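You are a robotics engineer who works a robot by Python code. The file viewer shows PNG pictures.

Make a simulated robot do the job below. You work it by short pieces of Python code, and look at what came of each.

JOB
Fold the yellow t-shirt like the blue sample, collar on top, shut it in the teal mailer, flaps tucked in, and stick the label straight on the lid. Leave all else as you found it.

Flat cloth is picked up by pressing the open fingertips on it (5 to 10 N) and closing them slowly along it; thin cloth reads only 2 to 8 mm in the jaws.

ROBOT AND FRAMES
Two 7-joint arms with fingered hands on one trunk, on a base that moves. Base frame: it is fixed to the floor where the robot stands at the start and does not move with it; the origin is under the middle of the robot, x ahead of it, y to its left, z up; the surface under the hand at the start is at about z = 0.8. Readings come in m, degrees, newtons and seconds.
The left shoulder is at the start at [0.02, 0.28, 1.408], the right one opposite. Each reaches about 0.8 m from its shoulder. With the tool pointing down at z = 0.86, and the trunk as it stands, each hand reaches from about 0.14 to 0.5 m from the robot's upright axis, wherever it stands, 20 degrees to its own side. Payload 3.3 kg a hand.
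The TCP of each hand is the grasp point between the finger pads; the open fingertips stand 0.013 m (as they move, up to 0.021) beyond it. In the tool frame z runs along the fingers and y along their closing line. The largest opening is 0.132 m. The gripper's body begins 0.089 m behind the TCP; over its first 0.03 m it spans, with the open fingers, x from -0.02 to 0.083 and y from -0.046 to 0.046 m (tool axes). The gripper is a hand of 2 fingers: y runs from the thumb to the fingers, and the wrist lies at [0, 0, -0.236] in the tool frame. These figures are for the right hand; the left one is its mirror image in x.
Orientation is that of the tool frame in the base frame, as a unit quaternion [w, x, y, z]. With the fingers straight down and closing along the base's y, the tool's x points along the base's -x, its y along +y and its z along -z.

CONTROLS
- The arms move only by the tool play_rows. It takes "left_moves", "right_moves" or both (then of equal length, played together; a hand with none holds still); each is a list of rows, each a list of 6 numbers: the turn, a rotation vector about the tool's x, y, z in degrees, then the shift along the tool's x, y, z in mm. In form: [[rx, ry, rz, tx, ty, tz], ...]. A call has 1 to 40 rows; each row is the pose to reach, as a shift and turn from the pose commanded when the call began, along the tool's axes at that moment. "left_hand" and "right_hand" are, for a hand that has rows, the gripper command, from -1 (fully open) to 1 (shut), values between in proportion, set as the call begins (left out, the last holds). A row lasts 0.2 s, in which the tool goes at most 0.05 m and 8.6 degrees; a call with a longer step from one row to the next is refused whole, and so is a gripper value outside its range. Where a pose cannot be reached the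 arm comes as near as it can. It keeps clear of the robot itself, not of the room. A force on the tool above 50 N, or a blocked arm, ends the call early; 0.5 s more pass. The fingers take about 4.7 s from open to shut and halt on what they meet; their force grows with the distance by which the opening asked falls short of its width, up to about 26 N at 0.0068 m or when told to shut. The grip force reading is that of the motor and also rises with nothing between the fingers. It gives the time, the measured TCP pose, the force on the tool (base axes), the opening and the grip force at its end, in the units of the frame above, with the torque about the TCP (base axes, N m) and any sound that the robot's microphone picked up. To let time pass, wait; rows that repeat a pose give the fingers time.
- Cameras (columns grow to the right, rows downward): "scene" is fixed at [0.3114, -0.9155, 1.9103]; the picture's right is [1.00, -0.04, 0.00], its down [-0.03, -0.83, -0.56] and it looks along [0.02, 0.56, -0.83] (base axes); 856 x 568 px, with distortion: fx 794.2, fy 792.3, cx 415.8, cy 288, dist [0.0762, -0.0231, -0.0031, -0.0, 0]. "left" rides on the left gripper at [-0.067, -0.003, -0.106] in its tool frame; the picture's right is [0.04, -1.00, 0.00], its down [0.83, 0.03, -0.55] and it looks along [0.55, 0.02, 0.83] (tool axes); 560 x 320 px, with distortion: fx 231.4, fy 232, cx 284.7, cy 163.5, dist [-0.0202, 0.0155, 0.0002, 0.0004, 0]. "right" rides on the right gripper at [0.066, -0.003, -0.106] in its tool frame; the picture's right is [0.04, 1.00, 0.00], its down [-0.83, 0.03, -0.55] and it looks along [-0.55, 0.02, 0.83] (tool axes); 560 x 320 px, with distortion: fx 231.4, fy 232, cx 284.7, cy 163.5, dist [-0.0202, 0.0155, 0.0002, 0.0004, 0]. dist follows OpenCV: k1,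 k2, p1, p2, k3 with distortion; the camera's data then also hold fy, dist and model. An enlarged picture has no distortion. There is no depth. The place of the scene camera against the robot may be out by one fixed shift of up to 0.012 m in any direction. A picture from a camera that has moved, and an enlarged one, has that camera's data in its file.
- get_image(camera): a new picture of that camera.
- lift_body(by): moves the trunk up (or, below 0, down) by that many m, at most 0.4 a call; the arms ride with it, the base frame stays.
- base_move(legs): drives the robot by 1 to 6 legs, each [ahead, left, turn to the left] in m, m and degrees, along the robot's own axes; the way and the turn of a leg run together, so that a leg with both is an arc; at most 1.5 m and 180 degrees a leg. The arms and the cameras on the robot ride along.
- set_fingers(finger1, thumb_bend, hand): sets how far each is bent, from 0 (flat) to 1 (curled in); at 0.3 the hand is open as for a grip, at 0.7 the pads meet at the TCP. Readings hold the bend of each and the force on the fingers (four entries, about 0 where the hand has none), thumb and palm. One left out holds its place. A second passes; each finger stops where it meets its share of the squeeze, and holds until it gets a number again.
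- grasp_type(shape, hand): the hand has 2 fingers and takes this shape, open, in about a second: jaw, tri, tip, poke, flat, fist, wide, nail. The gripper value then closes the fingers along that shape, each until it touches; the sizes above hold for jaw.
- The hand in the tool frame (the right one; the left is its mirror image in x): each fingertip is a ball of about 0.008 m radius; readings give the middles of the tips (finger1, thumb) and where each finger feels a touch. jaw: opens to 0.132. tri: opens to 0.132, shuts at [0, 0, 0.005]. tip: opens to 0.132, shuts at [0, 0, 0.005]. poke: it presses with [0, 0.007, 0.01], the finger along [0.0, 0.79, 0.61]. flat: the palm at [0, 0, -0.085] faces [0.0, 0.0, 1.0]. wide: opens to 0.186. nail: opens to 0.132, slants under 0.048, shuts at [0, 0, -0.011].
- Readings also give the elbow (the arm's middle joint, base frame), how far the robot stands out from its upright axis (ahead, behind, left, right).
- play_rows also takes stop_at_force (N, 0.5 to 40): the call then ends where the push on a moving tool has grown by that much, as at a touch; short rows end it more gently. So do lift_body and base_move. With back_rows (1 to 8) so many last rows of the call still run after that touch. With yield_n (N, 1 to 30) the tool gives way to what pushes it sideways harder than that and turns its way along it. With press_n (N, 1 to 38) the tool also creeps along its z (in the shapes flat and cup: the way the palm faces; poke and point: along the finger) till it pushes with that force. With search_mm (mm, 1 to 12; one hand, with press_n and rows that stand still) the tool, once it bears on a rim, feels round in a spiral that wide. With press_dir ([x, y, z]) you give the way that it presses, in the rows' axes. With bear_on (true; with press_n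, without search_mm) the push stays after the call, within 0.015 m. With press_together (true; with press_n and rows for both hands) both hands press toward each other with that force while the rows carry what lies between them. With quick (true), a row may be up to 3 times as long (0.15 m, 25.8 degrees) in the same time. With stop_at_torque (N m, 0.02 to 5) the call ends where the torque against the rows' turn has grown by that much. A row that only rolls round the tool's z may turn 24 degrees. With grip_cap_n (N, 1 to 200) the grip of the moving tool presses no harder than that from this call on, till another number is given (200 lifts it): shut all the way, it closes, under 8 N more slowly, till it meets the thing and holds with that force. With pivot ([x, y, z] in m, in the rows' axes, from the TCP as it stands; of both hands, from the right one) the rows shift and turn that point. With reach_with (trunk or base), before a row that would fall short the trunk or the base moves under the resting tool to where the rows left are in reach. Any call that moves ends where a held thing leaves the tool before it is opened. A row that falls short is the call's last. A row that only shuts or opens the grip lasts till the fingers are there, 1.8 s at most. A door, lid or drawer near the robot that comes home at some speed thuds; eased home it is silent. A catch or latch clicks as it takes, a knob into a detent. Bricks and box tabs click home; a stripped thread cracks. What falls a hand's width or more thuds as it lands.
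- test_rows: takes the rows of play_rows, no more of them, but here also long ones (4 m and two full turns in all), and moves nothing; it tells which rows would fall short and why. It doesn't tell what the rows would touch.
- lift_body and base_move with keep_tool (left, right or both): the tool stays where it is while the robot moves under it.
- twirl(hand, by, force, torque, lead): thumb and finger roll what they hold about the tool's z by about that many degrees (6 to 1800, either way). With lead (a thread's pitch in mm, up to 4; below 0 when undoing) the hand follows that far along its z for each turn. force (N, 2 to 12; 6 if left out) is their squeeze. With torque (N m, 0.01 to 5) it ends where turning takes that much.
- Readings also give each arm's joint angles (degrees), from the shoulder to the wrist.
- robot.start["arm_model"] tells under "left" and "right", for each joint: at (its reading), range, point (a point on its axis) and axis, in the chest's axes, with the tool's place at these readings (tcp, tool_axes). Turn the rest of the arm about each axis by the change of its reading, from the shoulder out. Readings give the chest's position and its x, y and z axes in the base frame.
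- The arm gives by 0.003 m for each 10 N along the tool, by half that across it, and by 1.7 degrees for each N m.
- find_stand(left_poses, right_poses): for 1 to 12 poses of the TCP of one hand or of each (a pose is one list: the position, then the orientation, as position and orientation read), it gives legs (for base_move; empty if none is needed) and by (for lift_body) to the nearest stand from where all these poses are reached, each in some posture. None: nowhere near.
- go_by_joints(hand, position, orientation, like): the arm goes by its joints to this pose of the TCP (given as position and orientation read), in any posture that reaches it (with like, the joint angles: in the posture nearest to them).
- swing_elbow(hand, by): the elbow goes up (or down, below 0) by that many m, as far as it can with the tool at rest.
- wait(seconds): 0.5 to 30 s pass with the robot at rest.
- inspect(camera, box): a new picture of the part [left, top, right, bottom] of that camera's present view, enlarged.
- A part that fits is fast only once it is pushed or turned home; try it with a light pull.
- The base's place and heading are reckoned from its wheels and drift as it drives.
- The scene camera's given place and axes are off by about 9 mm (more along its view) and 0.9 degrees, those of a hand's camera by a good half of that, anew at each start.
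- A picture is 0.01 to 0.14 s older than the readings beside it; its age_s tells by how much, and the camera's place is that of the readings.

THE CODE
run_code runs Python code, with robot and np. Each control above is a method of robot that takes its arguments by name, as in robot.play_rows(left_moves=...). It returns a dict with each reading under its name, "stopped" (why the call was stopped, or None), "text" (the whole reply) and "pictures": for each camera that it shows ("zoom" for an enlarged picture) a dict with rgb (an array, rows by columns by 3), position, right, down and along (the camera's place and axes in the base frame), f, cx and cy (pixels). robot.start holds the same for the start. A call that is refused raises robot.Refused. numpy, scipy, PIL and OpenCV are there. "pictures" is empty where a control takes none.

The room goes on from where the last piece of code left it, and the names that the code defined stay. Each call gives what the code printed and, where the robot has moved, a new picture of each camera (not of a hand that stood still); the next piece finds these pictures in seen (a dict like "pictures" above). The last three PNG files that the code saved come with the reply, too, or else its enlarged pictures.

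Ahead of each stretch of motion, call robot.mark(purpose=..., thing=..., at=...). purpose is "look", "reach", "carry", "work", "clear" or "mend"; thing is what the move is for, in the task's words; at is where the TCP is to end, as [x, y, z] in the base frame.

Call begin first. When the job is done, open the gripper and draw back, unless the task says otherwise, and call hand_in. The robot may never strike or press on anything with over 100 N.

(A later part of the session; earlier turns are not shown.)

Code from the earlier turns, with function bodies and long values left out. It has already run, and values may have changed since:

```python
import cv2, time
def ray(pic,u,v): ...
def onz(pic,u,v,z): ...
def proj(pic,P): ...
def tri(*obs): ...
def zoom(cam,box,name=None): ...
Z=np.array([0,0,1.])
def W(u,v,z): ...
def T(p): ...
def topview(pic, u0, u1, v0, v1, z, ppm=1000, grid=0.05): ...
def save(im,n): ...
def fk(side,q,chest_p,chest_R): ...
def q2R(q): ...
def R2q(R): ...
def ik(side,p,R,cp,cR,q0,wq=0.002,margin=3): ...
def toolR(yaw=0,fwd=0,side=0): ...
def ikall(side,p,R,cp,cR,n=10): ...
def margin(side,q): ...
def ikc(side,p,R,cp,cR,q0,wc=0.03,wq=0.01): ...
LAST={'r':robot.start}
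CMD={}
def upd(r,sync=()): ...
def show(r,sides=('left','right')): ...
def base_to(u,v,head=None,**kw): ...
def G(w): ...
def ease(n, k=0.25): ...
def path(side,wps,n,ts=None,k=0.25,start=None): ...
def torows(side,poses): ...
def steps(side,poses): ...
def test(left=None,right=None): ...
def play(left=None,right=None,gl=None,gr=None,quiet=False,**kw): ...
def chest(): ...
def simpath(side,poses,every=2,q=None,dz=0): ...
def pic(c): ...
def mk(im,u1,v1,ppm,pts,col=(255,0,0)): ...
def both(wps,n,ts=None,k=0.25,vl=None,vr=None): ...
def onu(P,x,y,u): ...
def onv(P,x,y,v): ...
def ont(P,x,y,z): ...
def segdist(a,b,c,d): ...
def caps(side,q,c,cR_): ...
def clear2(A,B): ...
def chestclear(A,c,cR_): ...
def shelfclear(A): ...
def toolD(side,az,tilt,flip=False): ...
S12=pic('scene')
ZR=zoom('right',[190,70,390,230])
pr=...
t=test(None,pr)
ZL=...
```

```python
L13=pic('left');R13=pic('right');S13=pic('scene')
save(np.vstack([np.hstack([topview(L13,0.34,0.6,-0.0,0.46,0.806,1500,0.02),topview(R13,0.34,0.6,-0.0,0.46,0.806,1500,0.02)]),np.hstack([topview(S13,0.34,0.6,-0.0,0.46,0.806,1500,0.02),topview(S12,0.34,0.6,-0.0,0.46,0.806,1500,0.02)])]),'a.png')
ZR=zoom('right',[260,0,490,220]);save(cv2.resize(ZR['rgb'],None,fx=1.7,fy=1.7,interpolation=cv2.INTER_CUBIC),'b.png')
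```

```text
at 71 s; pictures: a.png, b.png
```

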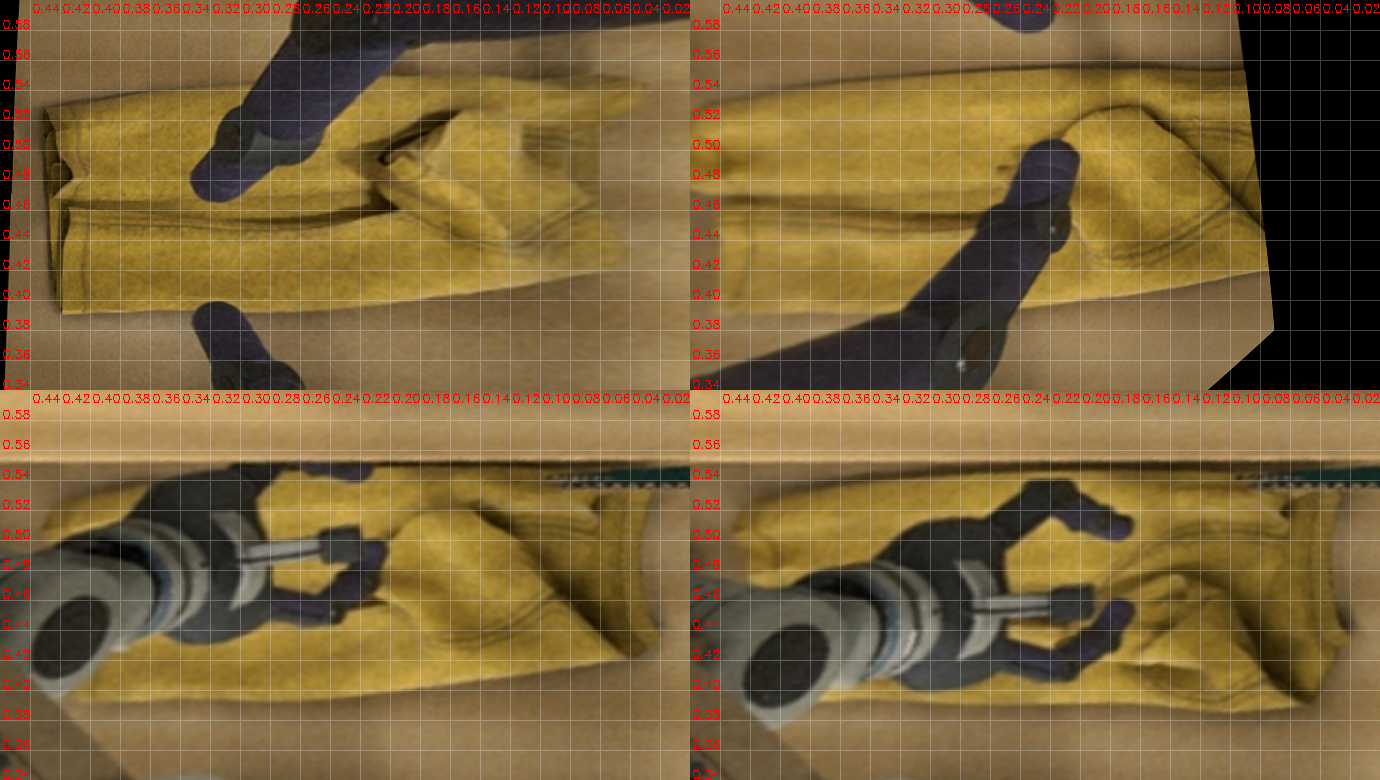

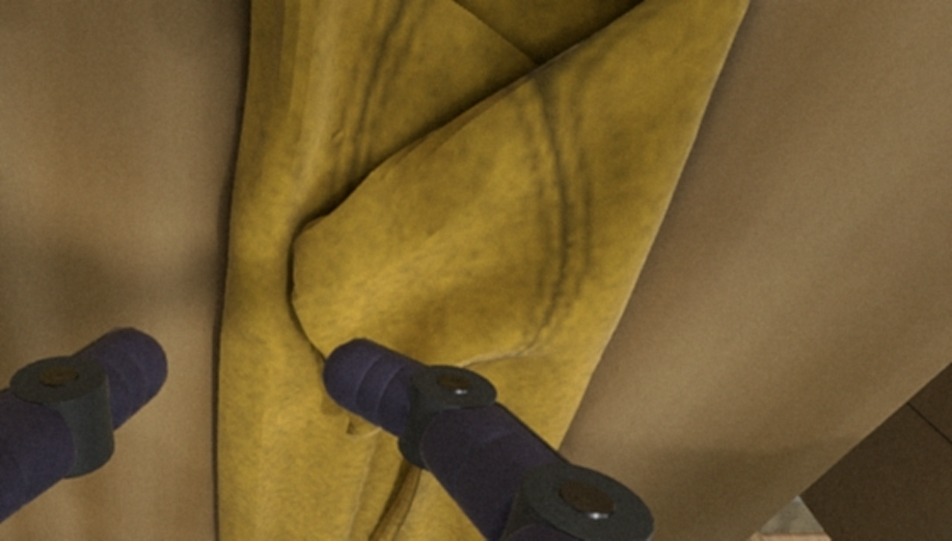

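```python
robot.mark(purpose='mend',thing='yellow t-shirt',at=W(0.481,0.106,0.819).tolist())
pr=path('right',[(W(0.485,0.11,0.86),toolR(90,1,1)),(W(0.481,0.106,0.824),toolR(90))],7)
r=play(None,pr,None,G(0.042))
r=play(None,[CMD['right']]*3,press_n=2)
a=zoom('right',[130,30,440,230]);ZS=zoom('scene',[435,180,545,280],'b.png');save(a['rgb'],'a.png')
```

```text
t 72.6 stopped None
  right uvz [0.4802 0.1051 0.8209] z [-0.01  0.   -1.  ] y [-1.    0.    0.01] F [0.2 0.2 0.4] w 0.0421 g 0.0 q [83, 8, -116, 78, -62, -1, -18] elb [ 0.4  -0.05  1.22]
  base [0.1668, 0.1932, -20.0] chest [0.093 0.239 1.272]
  resync right 0.0048 0.4
t 73.8 stopped None
  right uvz [0.4795 0.1049 0.8196] z [-0.01  0.   -1.  ] y [-1.    0.    0.01] F [0.3 0.3 0.9] w 0.0421 g 0.1 q [83, 8, -116, 78, -62, -1, -18] elb [ 0.4  -0.05  1.22]
  base [0.1668, 0.1932, -20.0] chest [0.093 0.239 1.272]
at 74 s; pictures: scene, right, b.png, a.png
```

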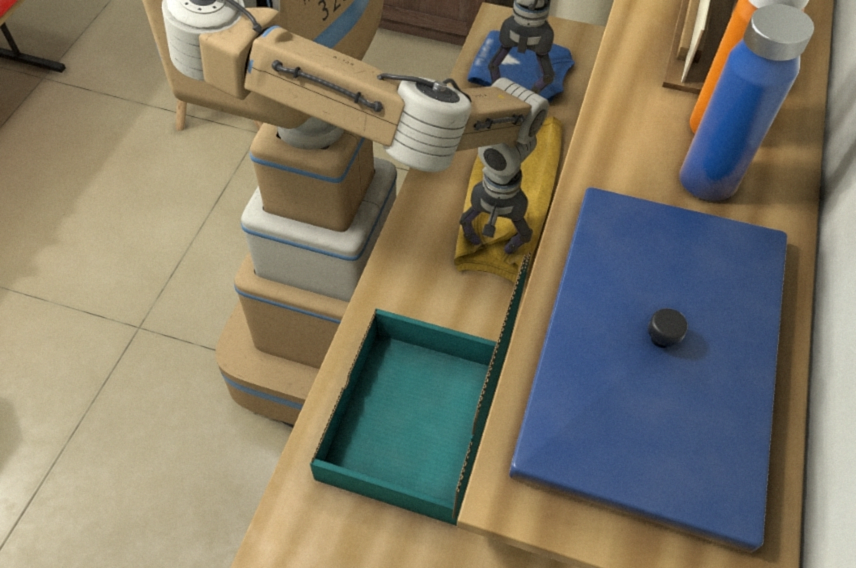

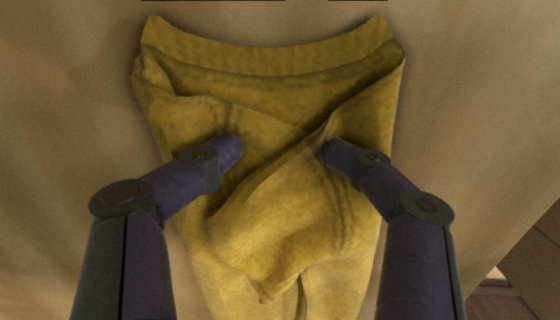

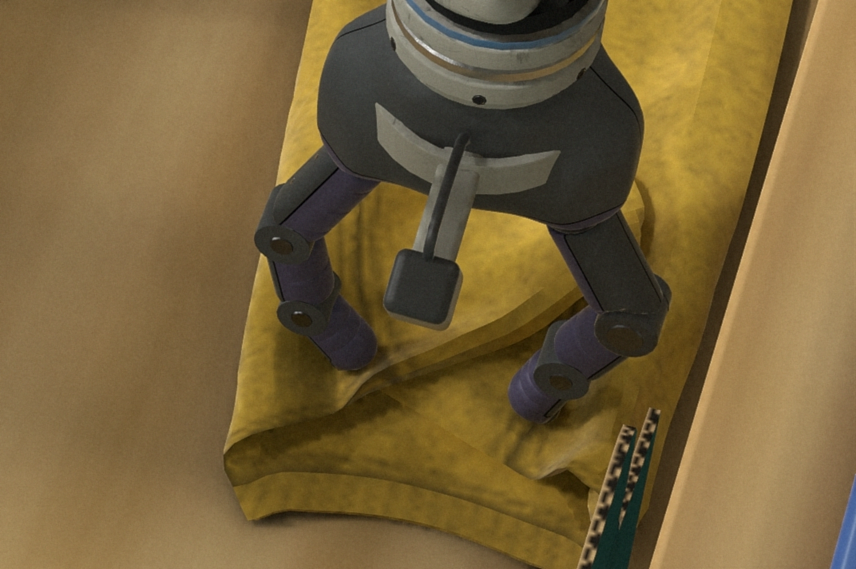

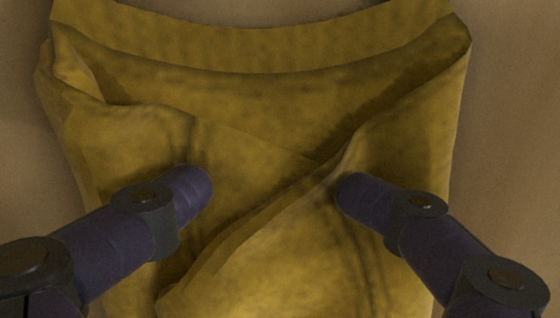

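```python
r=play(None,[CMD['right']]*8,None,G(0.09),press_n=1.5)
print(r['right_fingertips'])
L14=pic('left');R14=pic('right');S14=pic('scene')
save(np.hstack([topview(S14,0.34,0.6,-0.0,0.46,0.806,1500,0.02),topview(R14,0.34,0.6,-0.0,0.46,0.806,1500,0.02)]),'a.png')
ZS=zoom('scene',[435,180,545,280],'b.png')
```

```text
resync right 0.0019 0.0
t 77.4 stopped None
  right uvz [0.4797 0.1047 0.8177] z [-0.01  0.   -1.  ] y [-1.    0.    0.01] F [0.4 0.4 1.5] w 0.0452 g 0.9 q [83, 8, -116, 77, -62, -2, -19] elb [ 0.4  -0.05  1.22]
  base [0.1668, 0.1932, -20.0] chest [0.093 0.239 1.272]
[[-0.0003, 0.0296, 0.0046], [0.0004, -0.0291, 0.0055]]
at 77 s; pictures: scene, a.png, b.png
```

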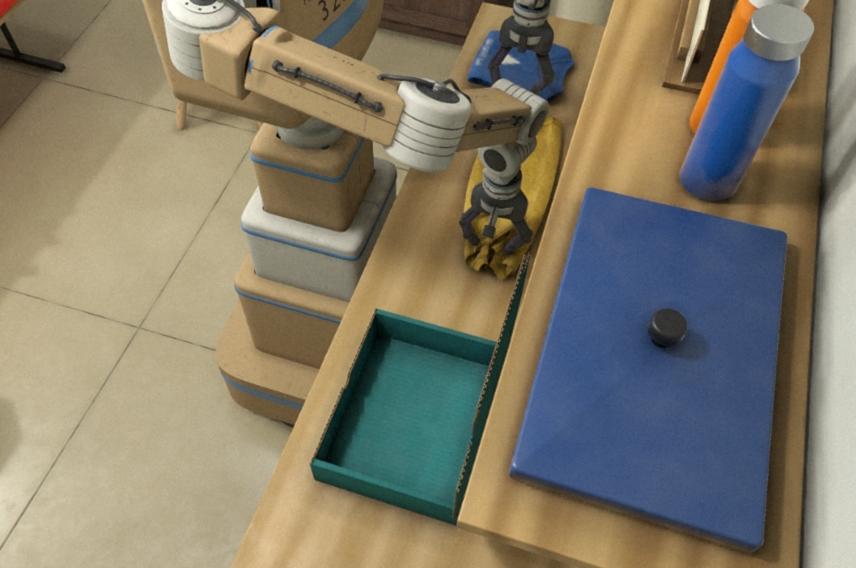

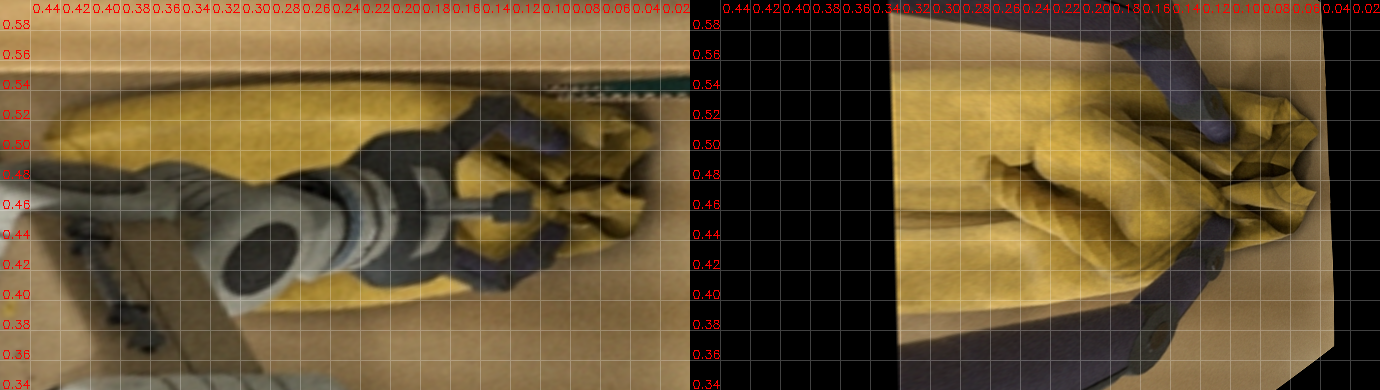

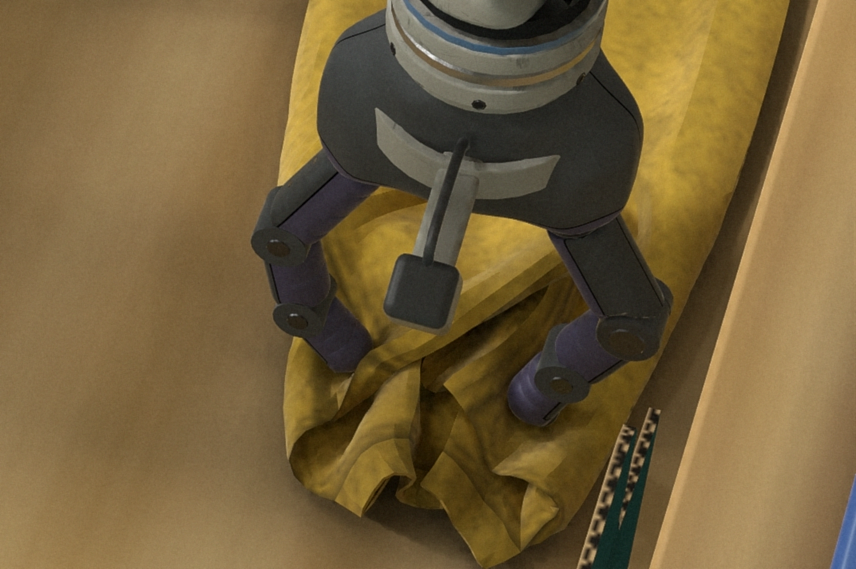

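```python
print(LAST['r']['text']); print(G(0.09))
a=zoom('right',[130,10,440,230]);b=zoom('left',[230,200,380,300])
save(np.hstack([a['rgb'],b['rgb']]),'a.png')
```

```text
t: 77.4
left_position: [0.5477, 0.2128, 0.9068]
left_orientation: [-0.038, -0.571, 0.819, -0.022]
left_force: [-0.2, 0.0, 0.1]
left_mean force: [-0.25, 0.0, 0.1]
left_ft_torque: [0.0, -0.04, 0.01]
left_width: 0.0347
left_grasp_force: 0.1
left_shape: jaw
left_bend: [0.59, 0.59]
left_finger forces: [0.0, 0.0, 0.1, 0.0, 0.0, 0.1]
left_fingertips: [[0.0002, 0.0254, 0.0054], [-0.0004, -0.026, 0.0054]]
left_joint angles: [93.2, 21.0, -108.7, 104.6, -67.3, -1.2, -7.4]
left_elbow: [0.572, 0.428, 1.277]
right_position: [0.4861, -0.0694, 0.8177]
right_orientation: [-0.001, -0.57, 0.822, 0.003]
right_force: [0.5, 0.2, 1.5]
right_mean force: [0.23, 0.27, 0.9]
right_ft_torque: [-0.03, 0.04, 0.0]
right_width: 0.0452
right_grasp_force: 0.9
right_shape: jaw
right_bend: [0.57, 0.56]
right_finger forces: [0.1, 0.0, 0.1, 0.0, 0.1, 0.1]
right_fingertips: [[-0.0003, 0.0296, 0.0046], [0.0004, -0.0291, 0.0055]]
right_joint angles: [83.0, 7.9, -116.3, 77.3, -61.6, -1.5, -18.7]
right_elbow: [0.354, -0.189, 1.222]
right joints allow a turn about the tool's z of: [200.0, -170.0]
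trunk travel left (down, up): [-0.554, 0.207]
robot x, y, heading: [0.1668, 0.1932, -20.0]
stands out: [0.46, 0.3, 0.42, 0.37]
chest position: [0.171, 0.1917, 1.2721]
chest axes: [[0.9395, -0.3421, -0.0142], [0.3422, 0.9396, -0.0003], [0.0134, -0.0046, 0.9999]]
-0.36363636363636354
at 77 s; pictures: a.png
```

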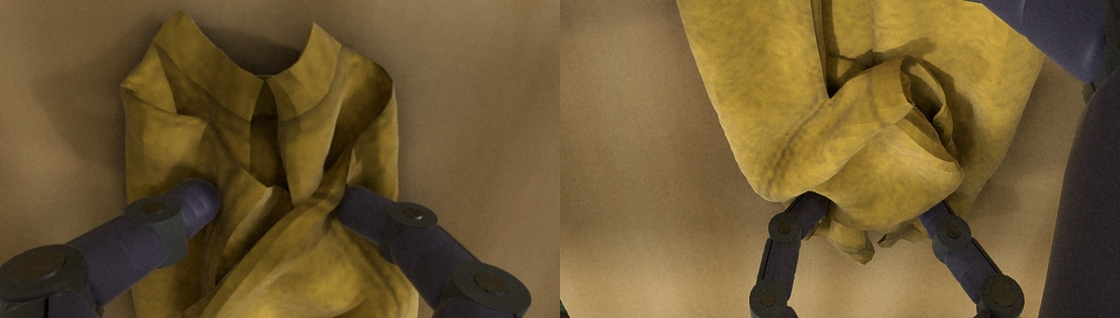

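```python
robot.mark(purpose='mend',thing='yellow t-shirt',at=W(0.485,0.085,0.89).tolist())
pr=path('right',[(W(0.48,0.105,0.845),toolR(90)),(W(0.487,0.085,0.89),toolR(85,3,6))],6)
r=play(None,pr,None,G(0.045))
print(r['right_fingertips'])
L15=pic('left');R15=pic('right');S15=pic('scene')
save(np.hstack([topview(S15,0.34,0.6,-0.0,0.46,0.806,1500,0.02),topview(R15,0.34,0.6,-0.0,0.46,0.806,1500,0.02)]),'a.png')
ZS=zoom('scene',[435,180,545,280],'b.png')
```

```text
t 79.1 stopped None
  right uvz [0.4868 0.0846 0.8901] z [ 0.05  0.1  -0.99] y [-1.    0.09 -0.04] F [ 0.1 -0.2  0.4] w 0.046 g 0.1 q [91, 21, -109, 95, -64, -3, -12] elb [ 0.39 -0.12  1.26]
  base [0.1668, 0.1932, -20.0] chest [0.093 0.239 1.272]
[[0.0002, 0.0318, 0.0052], [-0.0008, -0.0312, 0.0045]]
at 79 s; pictures: scene, right, a.png, b.png
```

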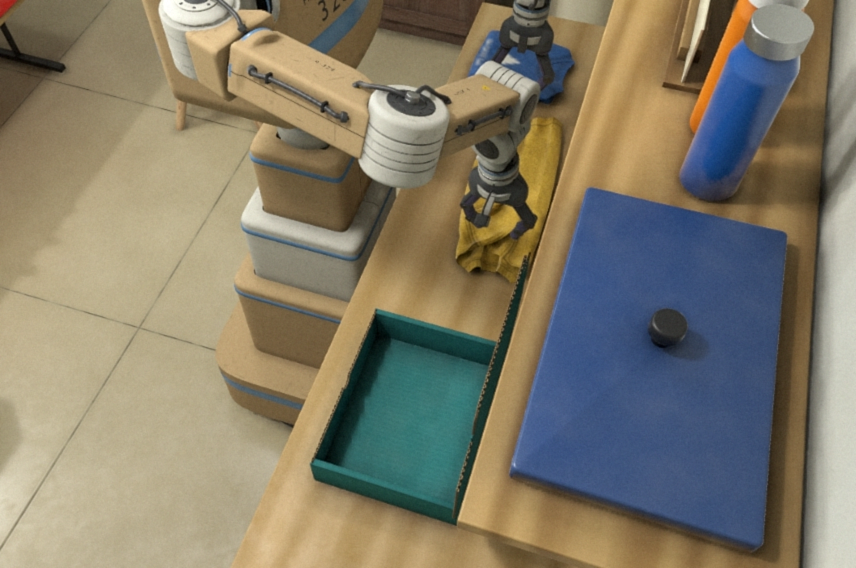

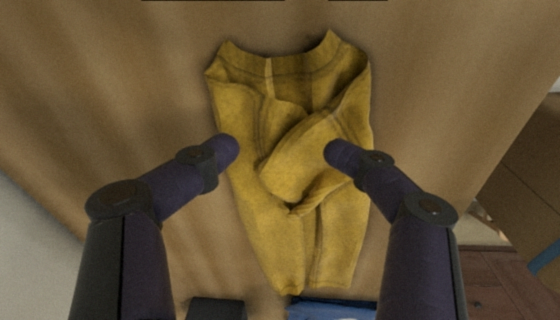

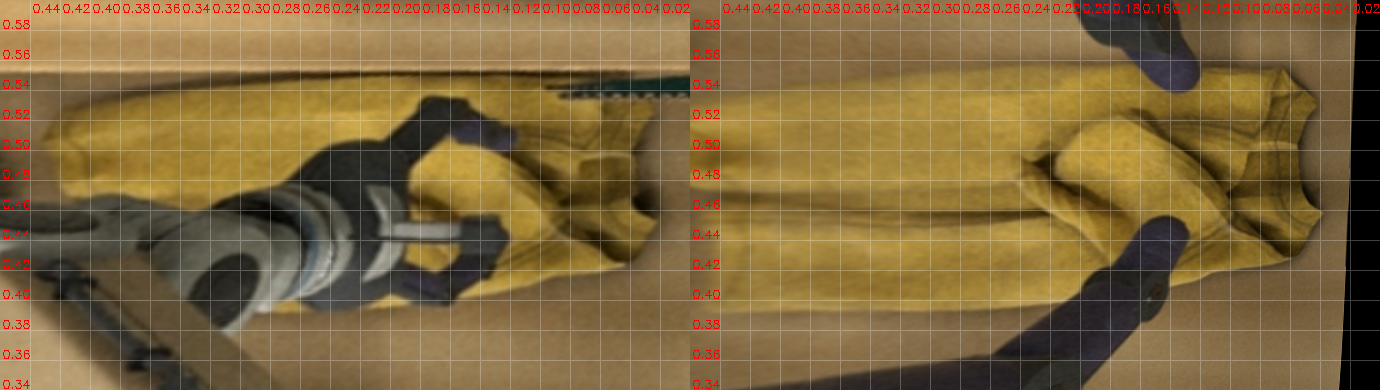

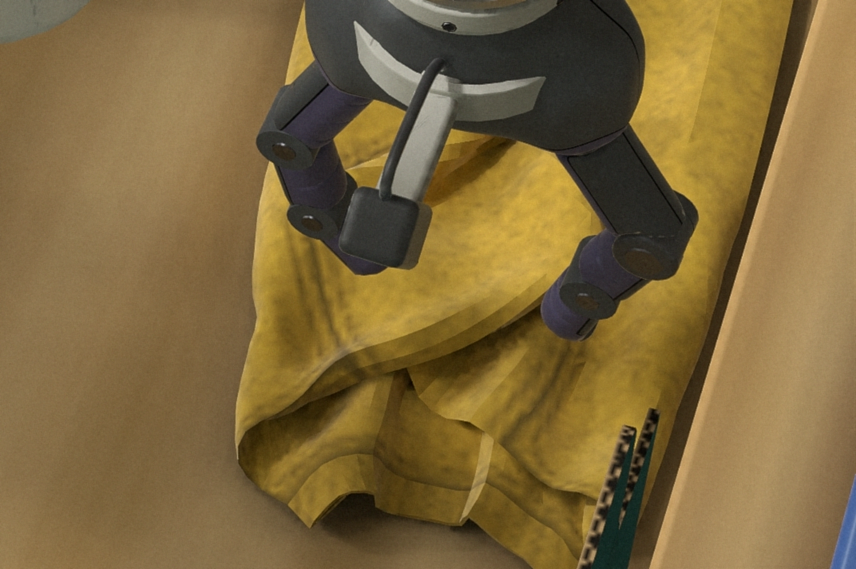

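```python
def handcaps(side,p,R,w):
    sx=1 if side=='right' else -1;t=lambda x,y,z:p+R@np.array([x,y,z]);D={}
    for n,s in (('f',1),('t',-1)):
        a=t(0,s*(w/2+0.008),0.005);b=t(0,s*(w/2+0.028),-0.012);c=t(0,s*(0.052+0.25*w),-0.042);d=t(0,s*0.03,-0.09)
        D[n+'1']=(a,b,0.009);D[n+'2']=(b,c,0.011);D[n+'3']=(c,d,0.013)
    D['palm']=(t(0,0.02,-0.115),t(0,-0.02,-0.115),0.028);D['cam']=(t(0,0,-0.11),t(sx*0.07,0,-0.11),0.018);D['w7']=(t(0,0,-0.14),t(0,0,-0.2),0.04);D['w6']=(t(0,0,-0.236),t(0,0,-0.24),0.058)
    return D
PF=W(0.546,0.080,0.816);PN=W(0.434,0.083,0.816)
for azr,tr,azl,tl in ((45,35,-45,40),(55,35,-50,40),(60,35,-45,40),(55,40,-55,40),(60,40,-50,45)):
    A=handcaps('right',PF,toolD('right',azr,tr),0.038);B=handcaps('left',PN,toolD('left',azl,tl),0.038)
    print(azr,tr,azl,tl,clear2(A,B),'camz',A['cam'][1][2].round(3),B['cam'][1][2].round(3))
RF=toolD('right',55,35);RN=toolD('left',-50,40)
for RFe,RNe in ((toolD('right',55,45),toolD('left',-50,42)),(toolD('right',45,45),toolD('left',-55,45))):
    pr=[(PF+Z*0.05,RF),(PF,RF),(W(0.552,0.16,0.9),RF),(W(0.55,0.25,0.94),RF),(W(0.545,0.33,0.9),RFe),(W(0.535,0.405,0.84),RFe)]
    pl=[(PN+Z*0.05,RN),(PN,RN),(W(0.418,0.16,0.9),RN),(W(0.415,0.25,0.94),RN),(W(0.41,0.33,0.9),RNe),(W(0.40,0.405,0.84),RNe)]
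    test(pl,pr)
```

```text
45 35 -45 40 (np.float64(0.013588811586814024), 'f3', 't2') camz 0.866 0.855
55 35 -50 40 (np.float64(0.014372277675253623), 'f3', 't2') camz 0.866 0.855
60 35 -45 40 (np.float64(0.020589143383755334), 'f2', 't2') camz 0.866 0.855
55 40 -55 40 (np.float64(0.010339378980830885), 'f2', 't2') camz 0.855 0.855
60 40 -50 45 (np.float64(0.017706443907222785), 'f2', 't2') camz 0.855 0.844
L steps (np.float64(0.3102), np.float64(52.7))
R steps (np.float64(0.1162), np.float64(40.7))
every row is in reach
left fingertips at the last pose, as now bent (base frame): [[0.493, 0.229, 0.833], [0.541, 0.246, 0.833]]
right fingertips at the last pose, as now bent (base frame): [[0.628, 0.221, 0.837], [0.663, 0.17, 0.837]]
L steps (np.float64(0.3102), np.float64(52.7))
R steps (np.float64(0.1162), np.float64(40.7))
every row is in reach
left fingertips at the last pose, as now bent (base frame): [[0.492, 0.231, 0.834], [0.542, 0.244, 0.834]]
right fingertips at the last pose, as now bent (base frame): [[0.633, 0.223, 0.837], [0.659, 0.167, 0.837]]
at 79 s; pictures: scene
```

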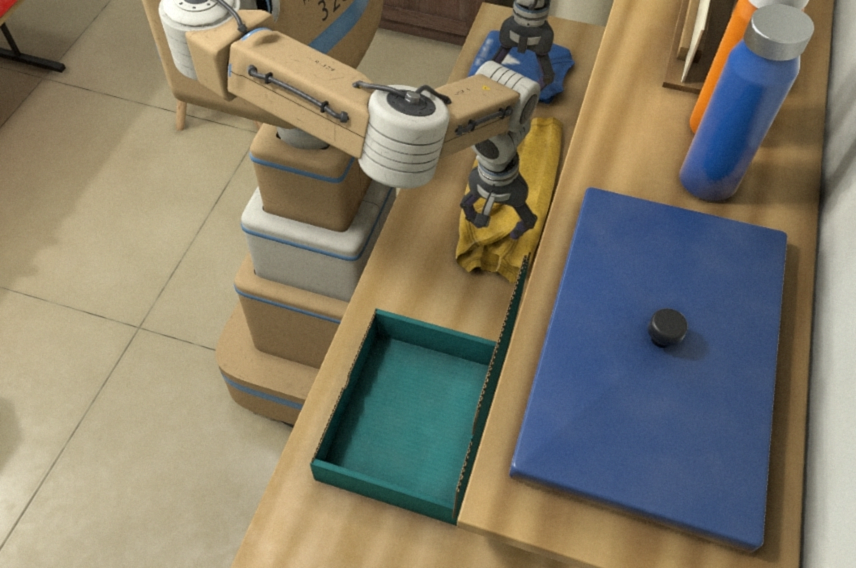

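```python
RF=toolD('right',60,35);RN=toolD('left',-45,40)
robot.mark(purpose='reach',thing='yellow t-shirt',at=(PF+Z*0.035).tolist())
pr=path('right',[(PF+Z*0.06,RF),(PF+Z*0.035,RF)],15,ts=[0.6,1])
pl=path('left',[(W(0.43,0.15,0.895),RN),(PN+Z*0.035,RN)],15,ts=[0.72,1])
print(min(clear2(handcaps('right',*a,0.04),handcaps('left',*b,0.04)) for a,b in zip(pr,pl)))
t=test(pl,pr)
if 'every row is in reach' in t['text']:
    r=play(pl,pr,G(0.038),G(0.038))
    L16=pic('left');R16=pic('right');S16=pic('scene')
    ZS=zoom('scene',[435,200,545,300],'b.png')
    o=[]
    for P,s,p,R in ((L16,'left',PN,RN),(R16,'right',PF,RF)):
        z=zoom(s,[160,30,410,210]);im=z['rgb'].copy()
        for sg in (1,-1):
            x=proj(z,p+R@np.array([0,sg*0.027,0.005]))[0];cv2.circle(im,(int(x[0]),int(x[1])),12,(255,0,0),1)
        o.append(im)
    save(np.hstack(o),'a.png')
```

```text
(np.float64(0.01995364845415005), 'f2', 't2')
L steps (np.float64(0.0298), np.float64(6.4))
R steps (np.float64(0.0111), np.float64(5.1))
every row is in reach
left fingertips at the last pose, as now bent (base frame): [[0.414, -0.086, 0.843], [0.46, -0.065, 0.843]]
right fingertips at the last pose, as now bent (base frame): [[0.522, -0.09, 0.847], [0.562, -0.137, 0.847]]
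t 83.2 stopped None
  left uvz [0.4341 0.0836 0.8473] z [ 0.45 -0.45 -0.77] y [-0.71 -0.71  0.  ] F [-0.2  0.   0.3] w 0.0378 g 0.2 q [66, -15, -110, 79, -35, -46, 28] elb [0.35 0.42 1.15]
  right uvz [0.5468 0.0804 0.852 ] z [ 0.29  0.5  -0.82] y [-0.87  0.49 -0.  ] F [0.  0.  0.2] w 0.0378 g 0.1 q [72, 40, -102, 91, -31, -6, -18] elb [ 0.34 -0.21  1.19]
  base [0.1668, 0.1932, -20.0] chest [0.093 0.237 1.272]
at 83 s; pictures: scene, right, left, b.png, a.png
```

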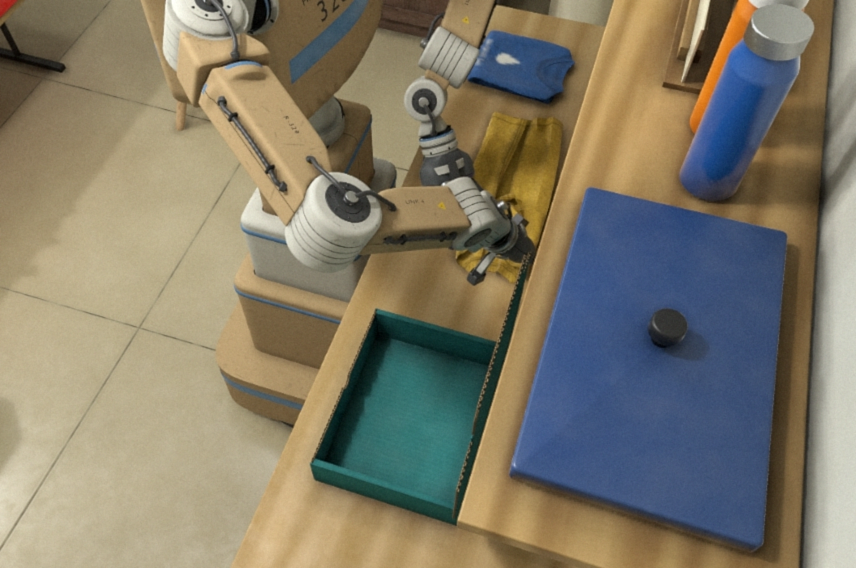

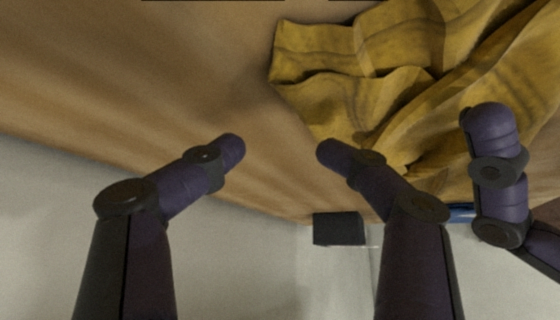

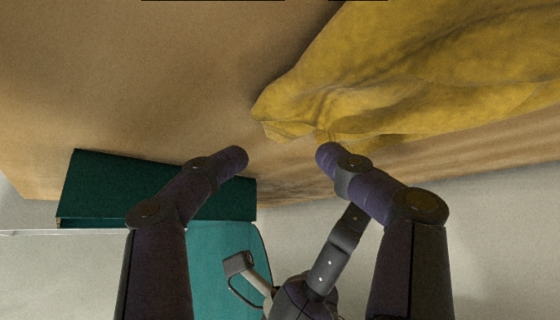

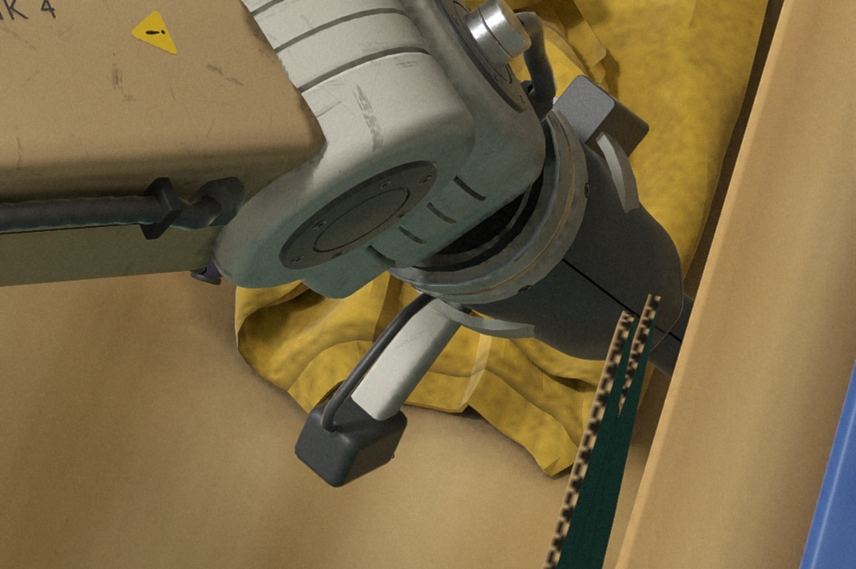

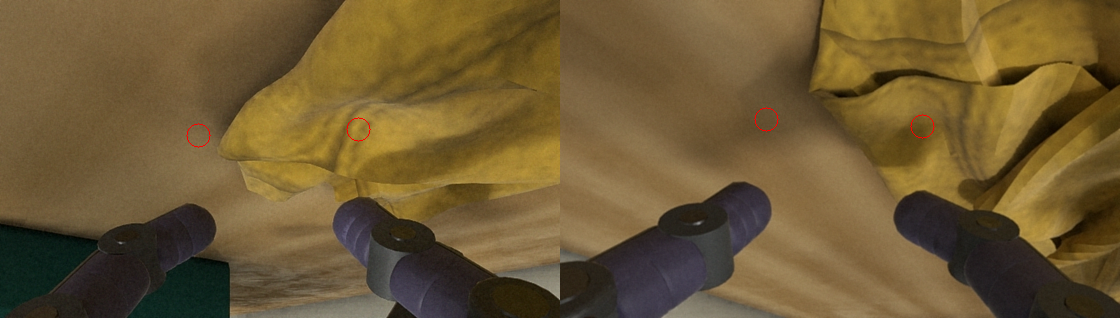

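```python
PF=W(0.538,0.085,0.816);PN=W(0.432,0.083,0.816)
print(clear2(handcaps('right',PF,RF,0.038),handcaps('left',PN,RN,0.038)))
robot.mark(purpose='reach',thing='yellow t-shirt',at=PF.tolist())
pr=path('right',[(PF+Z*0.004-RF[:,2]*0.002,RF)],4);pl=path('left',[(PN+Z*0.004-RN[:,2]*0.002,RN)],4)
r=play(pl,pr)
r=play([CMD['left']]*4,[CMD['right']]*4,press_n=6)
robot.mark(purpose='work',thing='yellow t-shirt',at=PF.tolist())
a0=zoom('left',[160,60,410,220]);b0=zoom('right',[160,60,410,220])
r=play([CMD['left']]*3,[CMD['right']]*3,1,1,press_n=6)
for s in ('left','right'): print(r[s+'_fingertips'],r[s+'_bend'])
a=zoom('left',[160,60,410,220]);b=zoom('right',[160,60,410,220])
save(np.vstack([np.hstack([a0['rgb'],b0['rgb']]),np.hstack([a['rgb'],b['rgb']])]),'a.png')
```

```text
(np.float64(0.0133116589158013), 'f2', 't2')
t 84.4 stopped None
  left uvz [0.4303 0.0844 0.8176] z [ 0.45 -0.45 -0.77] y [-0.71 -0.71  0.  ] F [-0.1  0.3  1.5] w 0.0378 g 0.0 q [61, -14, -112, 74, -28, -46, 20] elb [0.34 0.42 1.13]
  right uvz [0.5376 0.0849 0.8226] z [ 0.28  0.5  -0.82] y [-0.87  0.49 -0.  ] F [0.1 0.3 0.4] w 0.0378 g 0.2 q [69, 39, -105, 88, -26, -6, -19] elb [ 0.34 -0.2   1.18]
  base [0.1668, 0.1932, -20.0] chest [0.093 0.237 1.272]
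  resync left 0.0052 0.4
  resync right 0.0063 0.4
t 85.7 stopped None
  left uvz [0.4316 0.0836 0.8164] z [ 0.45 -0.45 -0.77] y [-0.71 -0.71 -0.  ] F [-0.3  1.   3.1] w 0.0382 g 0.0 q [61, -15, -112, 74, -27, -46, 19] elb [0.34 0.42 1.13]
  right uvz [0.5398 0.0878 0.8172] z [ 0.28  0.5  -0.82] y [-0.87  0.49  0.  ] F [-0.2 -0.1  0.6] w 0.0378 g 0.1 q [68, 38, -105, 86, -26, -6, -20] elb [ 0.34 -0.2   1.17]
  base [0.1668, 0.1932, -20.0] chest [0.092 0.237 1.272]
  resync left 0.0025 0.2
  resync right 0.0043 0.3
t 88.9 stopped None
  left uvz [0.4339 0.0829 0.8156] z [ 0.46 -0.45 -0.77] y [-0.71 -0.71 -0.  ] F [1.5 1.3 6.7] w 0.0 g 25.7 q [61, -15, -112, 73, -27, -45, 19] elb [0.34 0.42 1.13]
  right uvz [0.5405 0.0911 0.8144] z [ 0.28  0.5  -0.82] y [-0.87  0.49  0.  ] F [-1.7 -0.2  6. ] w 0.0055 g 26.2 q [68, 37, -105, 85, -26, -5, -20] elb [ 0.34 -0.19  1.17]
  base [0.1668, 0.1932, -20.0] chest [0.091 0.237 1.272]
[[-0.0002, 0.0047, 0.0059], [0.0001, -0.0123, 0.0038]] [0.71, 0.68]
[[0.0001, 0.0149, 0.0037], [0.0002, -0.001, 0.0045]] [0.66, 0.7]
at 89 s; pictures: scene, right, left, a.png
```

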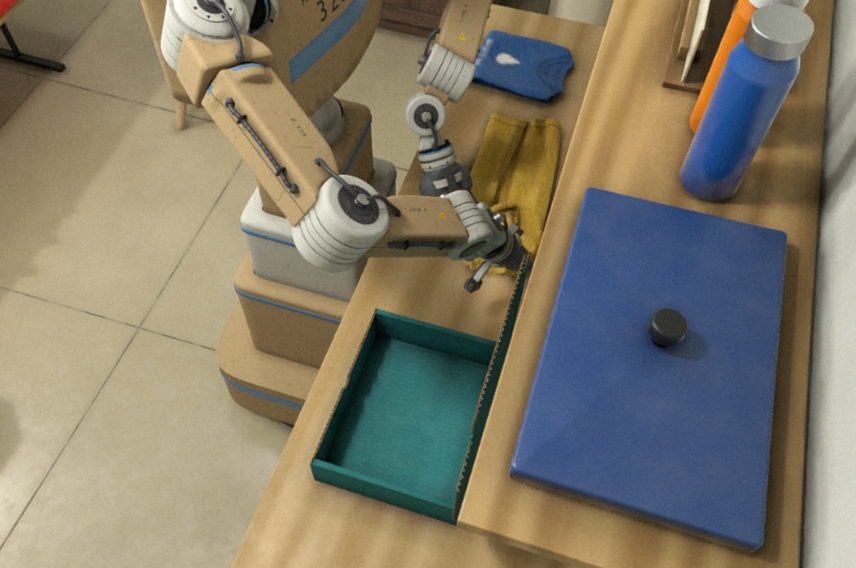

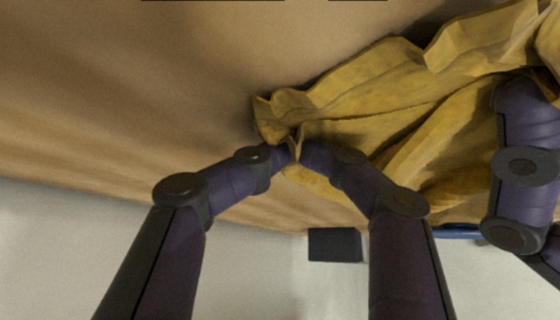

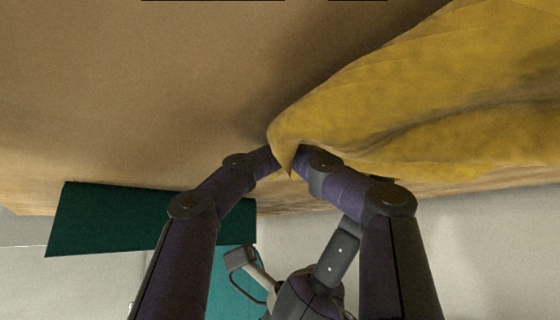

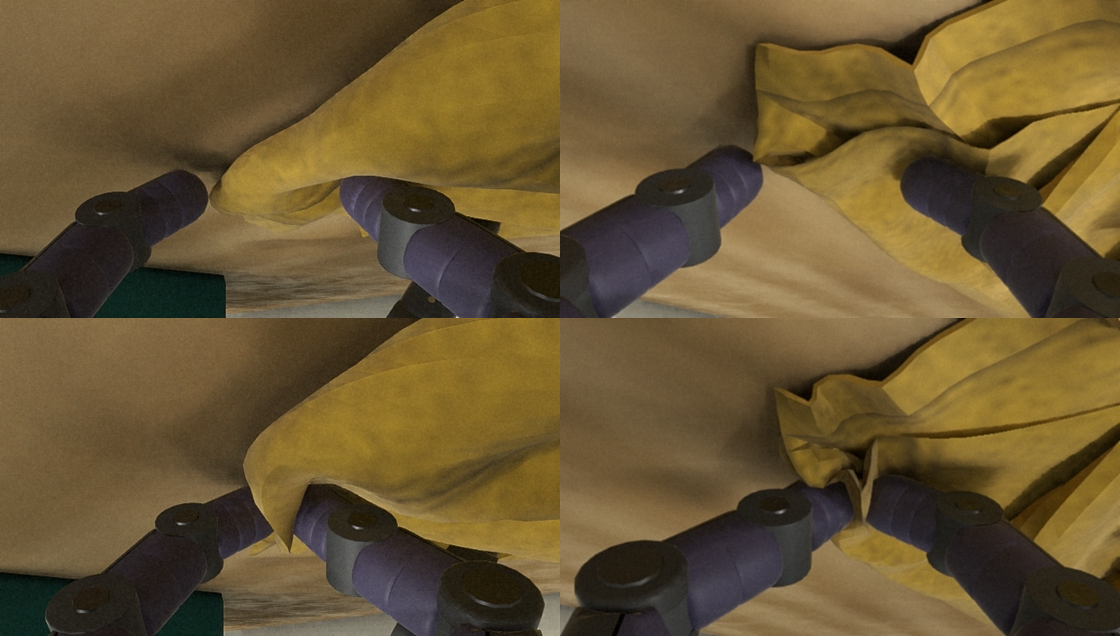

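```python
oN=CMD['left'][0]-W(0.4365,0.084,0.812);oF=CMD['right'][0]-W(0.5345,0.0965,0.811)
def fold_paths(wps,n,k=0.25,ts=None):
    pl=path('left',[(W(uc-hw,v,z)+oN,toolD('left',azl,tl)) for uc,hw,v,z,azl,tl,azr,tr in wps],n,ts,k)
    pr=path('right',[(W(uc+hw,v+0.008,z)+oF,toolD('right',azr,tr)) for uc,hw,v,z,azl,tl,azr,tr in wps],n,ts,k)
    return pl,pr
w1=[(0.484,0.056,0.095,0.845,-45,40,60,35),(0.48,0.06,0.15,0.895,-45,40,60,35),(0.474,0.06,0.225,0.925,-48,40,60,35)]
w2=[(0.47,0.06,0.31,0.905,-52,40,58,36),(0.468,0.06,0.365,0.865,-55,40,56,37),(0.467,0.06,0.395,0.84,-55,40,55,38)]
pl,pr=fold_paths(w1+w2,30);t=test(pl,pr)
robot.mark(purpose='work',thing='yellow t-shirt',at=pr[-1][0].tolist())
if 'every row is in reach' in t['text']:
    pl,pr=fold_paths(w1,15)
    r=play(pl,pr)
    ZS=zoom('scene',[420,90,600,290],'b.png')
```

```text
L steps (np.float64(0.0165), np.float64(0.7))
R steps (np.float64(0.0171), np.float64(0.5))
right hand would fall short: row 29, 30 (row 29: the arm would meet the robot's body; short by 0.003 m and 0.0 degrees; the last pose is in reach with the trunk moved by -0.05 m; with reach_with the robot looks for a place from which the rows are in reach)
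left fingertips at the last pose, as now bent (base frame): [[0.512, 0.222, 0.836], [0.528, 0.228, 0.837]]
right fingertips at the last pose, as now bent (base frame): [[0.634, 0.199, 0.836], [0.643, 0.186, 0.836]]
at 89 s; pictures: scene
```

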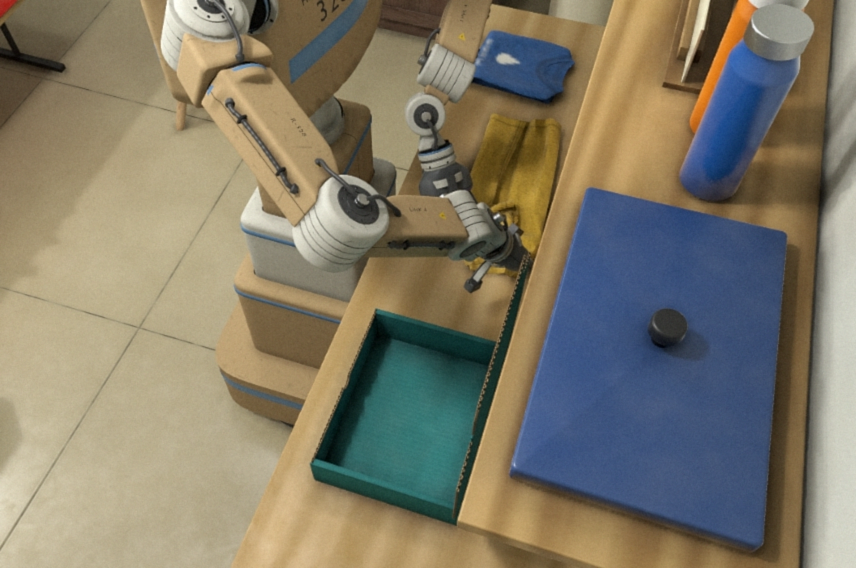

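```python
w1=[(0.484,0.056,0.095,0.845,-45,40,60,35),(0.48,0.06,0.145,0.892,-45,40,60,35),(0.475,0.06,0.21,0.922,-48,40,60,35)]
pl,pr=fold_paths(w1,14)
r=play(pl,pr)
ZS=zoom('scene',[420,90,600,290],'b.png')
```

```text
t 92.6 stopped None
  left uvz [0.4129 0.2087 0.9227] z [ 0.43 -0.48 -0.77] y [-0.74 -0.67  0.  ] F [ 0.2 -0.2  0.3] w 0.0 g 26.3 q [69, 11, -95, 118, -58, -54, 38] elb [0.38 0.55 1.16]
  right uvz [0.5421 0.2128 0.9229] z [ 0.29  0.49 -0.82] y [-0.86  0.51  0.  ] F [-0.6 -0.2  0.1] w 0.0055 g 26.3 q [80, 22, -98, 94, -43, -16, 4] elb [ 0.39 -0.12  1.22]
  base [0.1668, 0.1932, -20.0] chest [0.093 0.239 1.273]
at 93 s; pictures: scene, right, left, b.png
```

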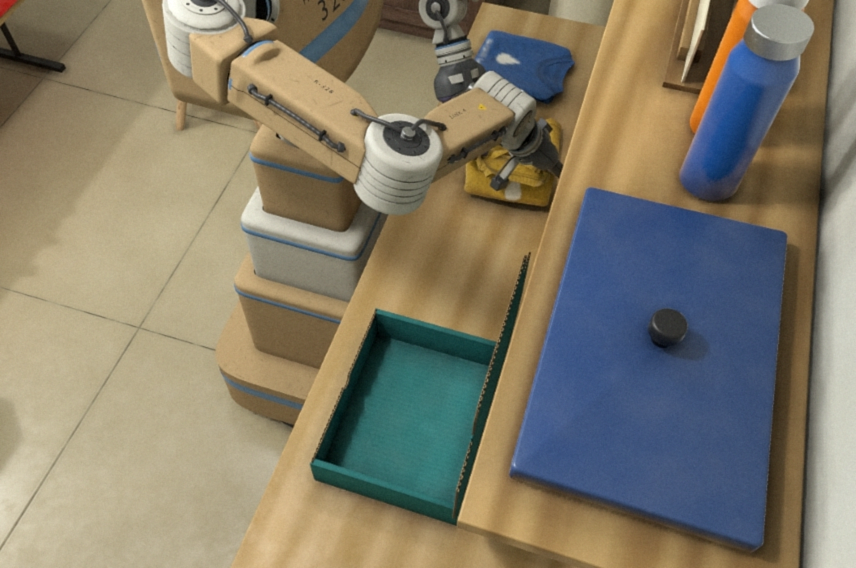

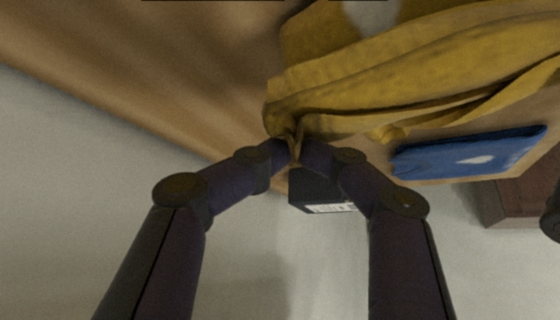

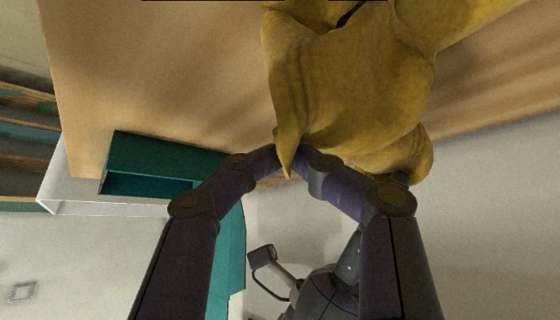

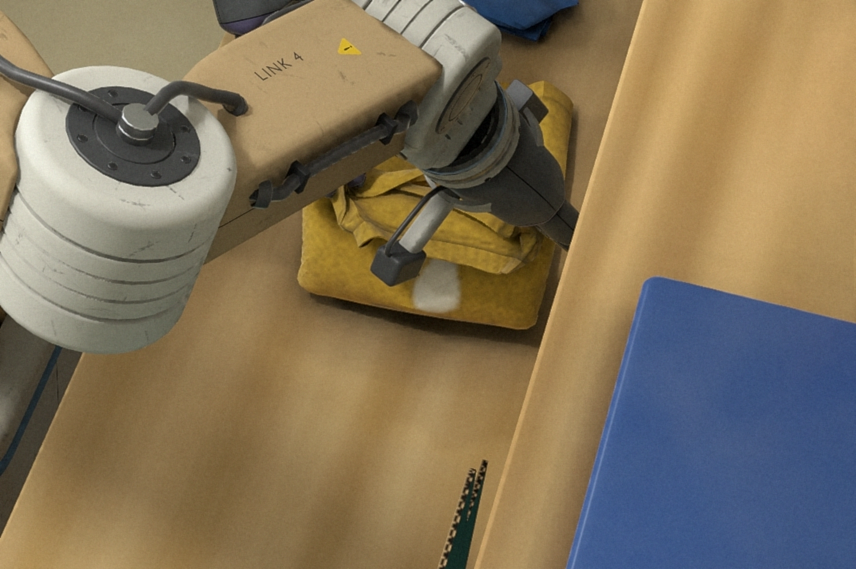

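```python
r=base_to(0.085,0.24+0.075)
w2=[(0.469,0.06,0.345,0.888,-52,40,60,33),(0.467,0.061,0.392,0.845,-55,40,62,28)]
pl,pr=fold_paths(w2,10);t=test(pl,pr)
print(min(clear2(handcaps('right',*a,0.035),handcaps('left',*b,0.035)) for a,b in zip(pr,pl)))
if 'every row is in reach' in t['text']:
    r=play(pl,pr)
    ZS=zoom('scene',[440,60,600,220],'b.png')
```

```text
leg [-0.0036, 0.0757, -0.4349]
t 94.1 stopped None
  left uvz [0.4074 0.2832 0.9229] z [ 0.42 -0.48 -0.77] y [-0.75 -0.66  0.01] F [0.1 0.  0. ] w 0.0 g 25.9 q [69, 11, -95, 118, -59, -54, 38] elb [0.37 0.62 1.16]
  right uvz [0.5378 0.2871 0.9229] z [ 0.3   0.49 -0.82] y [-0.86  0.51 -0.  ] F [-0.5  0.2  0. ] w 0.0055 g 26.2 q [80, 22, -98, 94, -43, -16, 4] elb [ 0.38 -0.05  1.22]
  base [0.1856, 0.2689, -20.2] chest [0.088 0.316 1.273]
L steps (np.float64(0.0162), np.float64(0.8))
R steps (np.float64(0.0162), np.float64(1.4))
every row is in reach
left fingertips at the last pose, as now bent (base frame): [[0.511, 0.22, 0.844], [0.527, 0.225, 0.846]]
right fingertips at the last pose, as now bent (base frame): [[0.629, 0.195, 0.844], [0.64, 0.182, 0.844]]
(np.float64(0.02259902461865768), 'f3', 't2')
t 97.3 stopped None
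  left uvz [0.4034 0.3899 0.8488] z [ 0.37 -0.53 -0.76] y [-0.82 -0.57 -0.  ] F [ 0.4 -0.   0.2] w 0.0 g 25.9 q [57, 40, -104, 120, -15, -42, -17] elb [0.3  0.76 1.13]
  right uvz [0.5341 0.3932 0.8479] z [ 0.22  0.41 -0.88] y [-0.88  0.47 -0.  ] F [-0.4  0.1  0.4] w 0.0055 g 25.7 q [74, -7, -102, 58, -44, -10, -2] elb [0.37 0.1  1.18]
  base [0.1856, 0.2688, -20.2] chest [0.088 0.317 1.274]
at 98 s; pictures: scene, right, left, b.png
```

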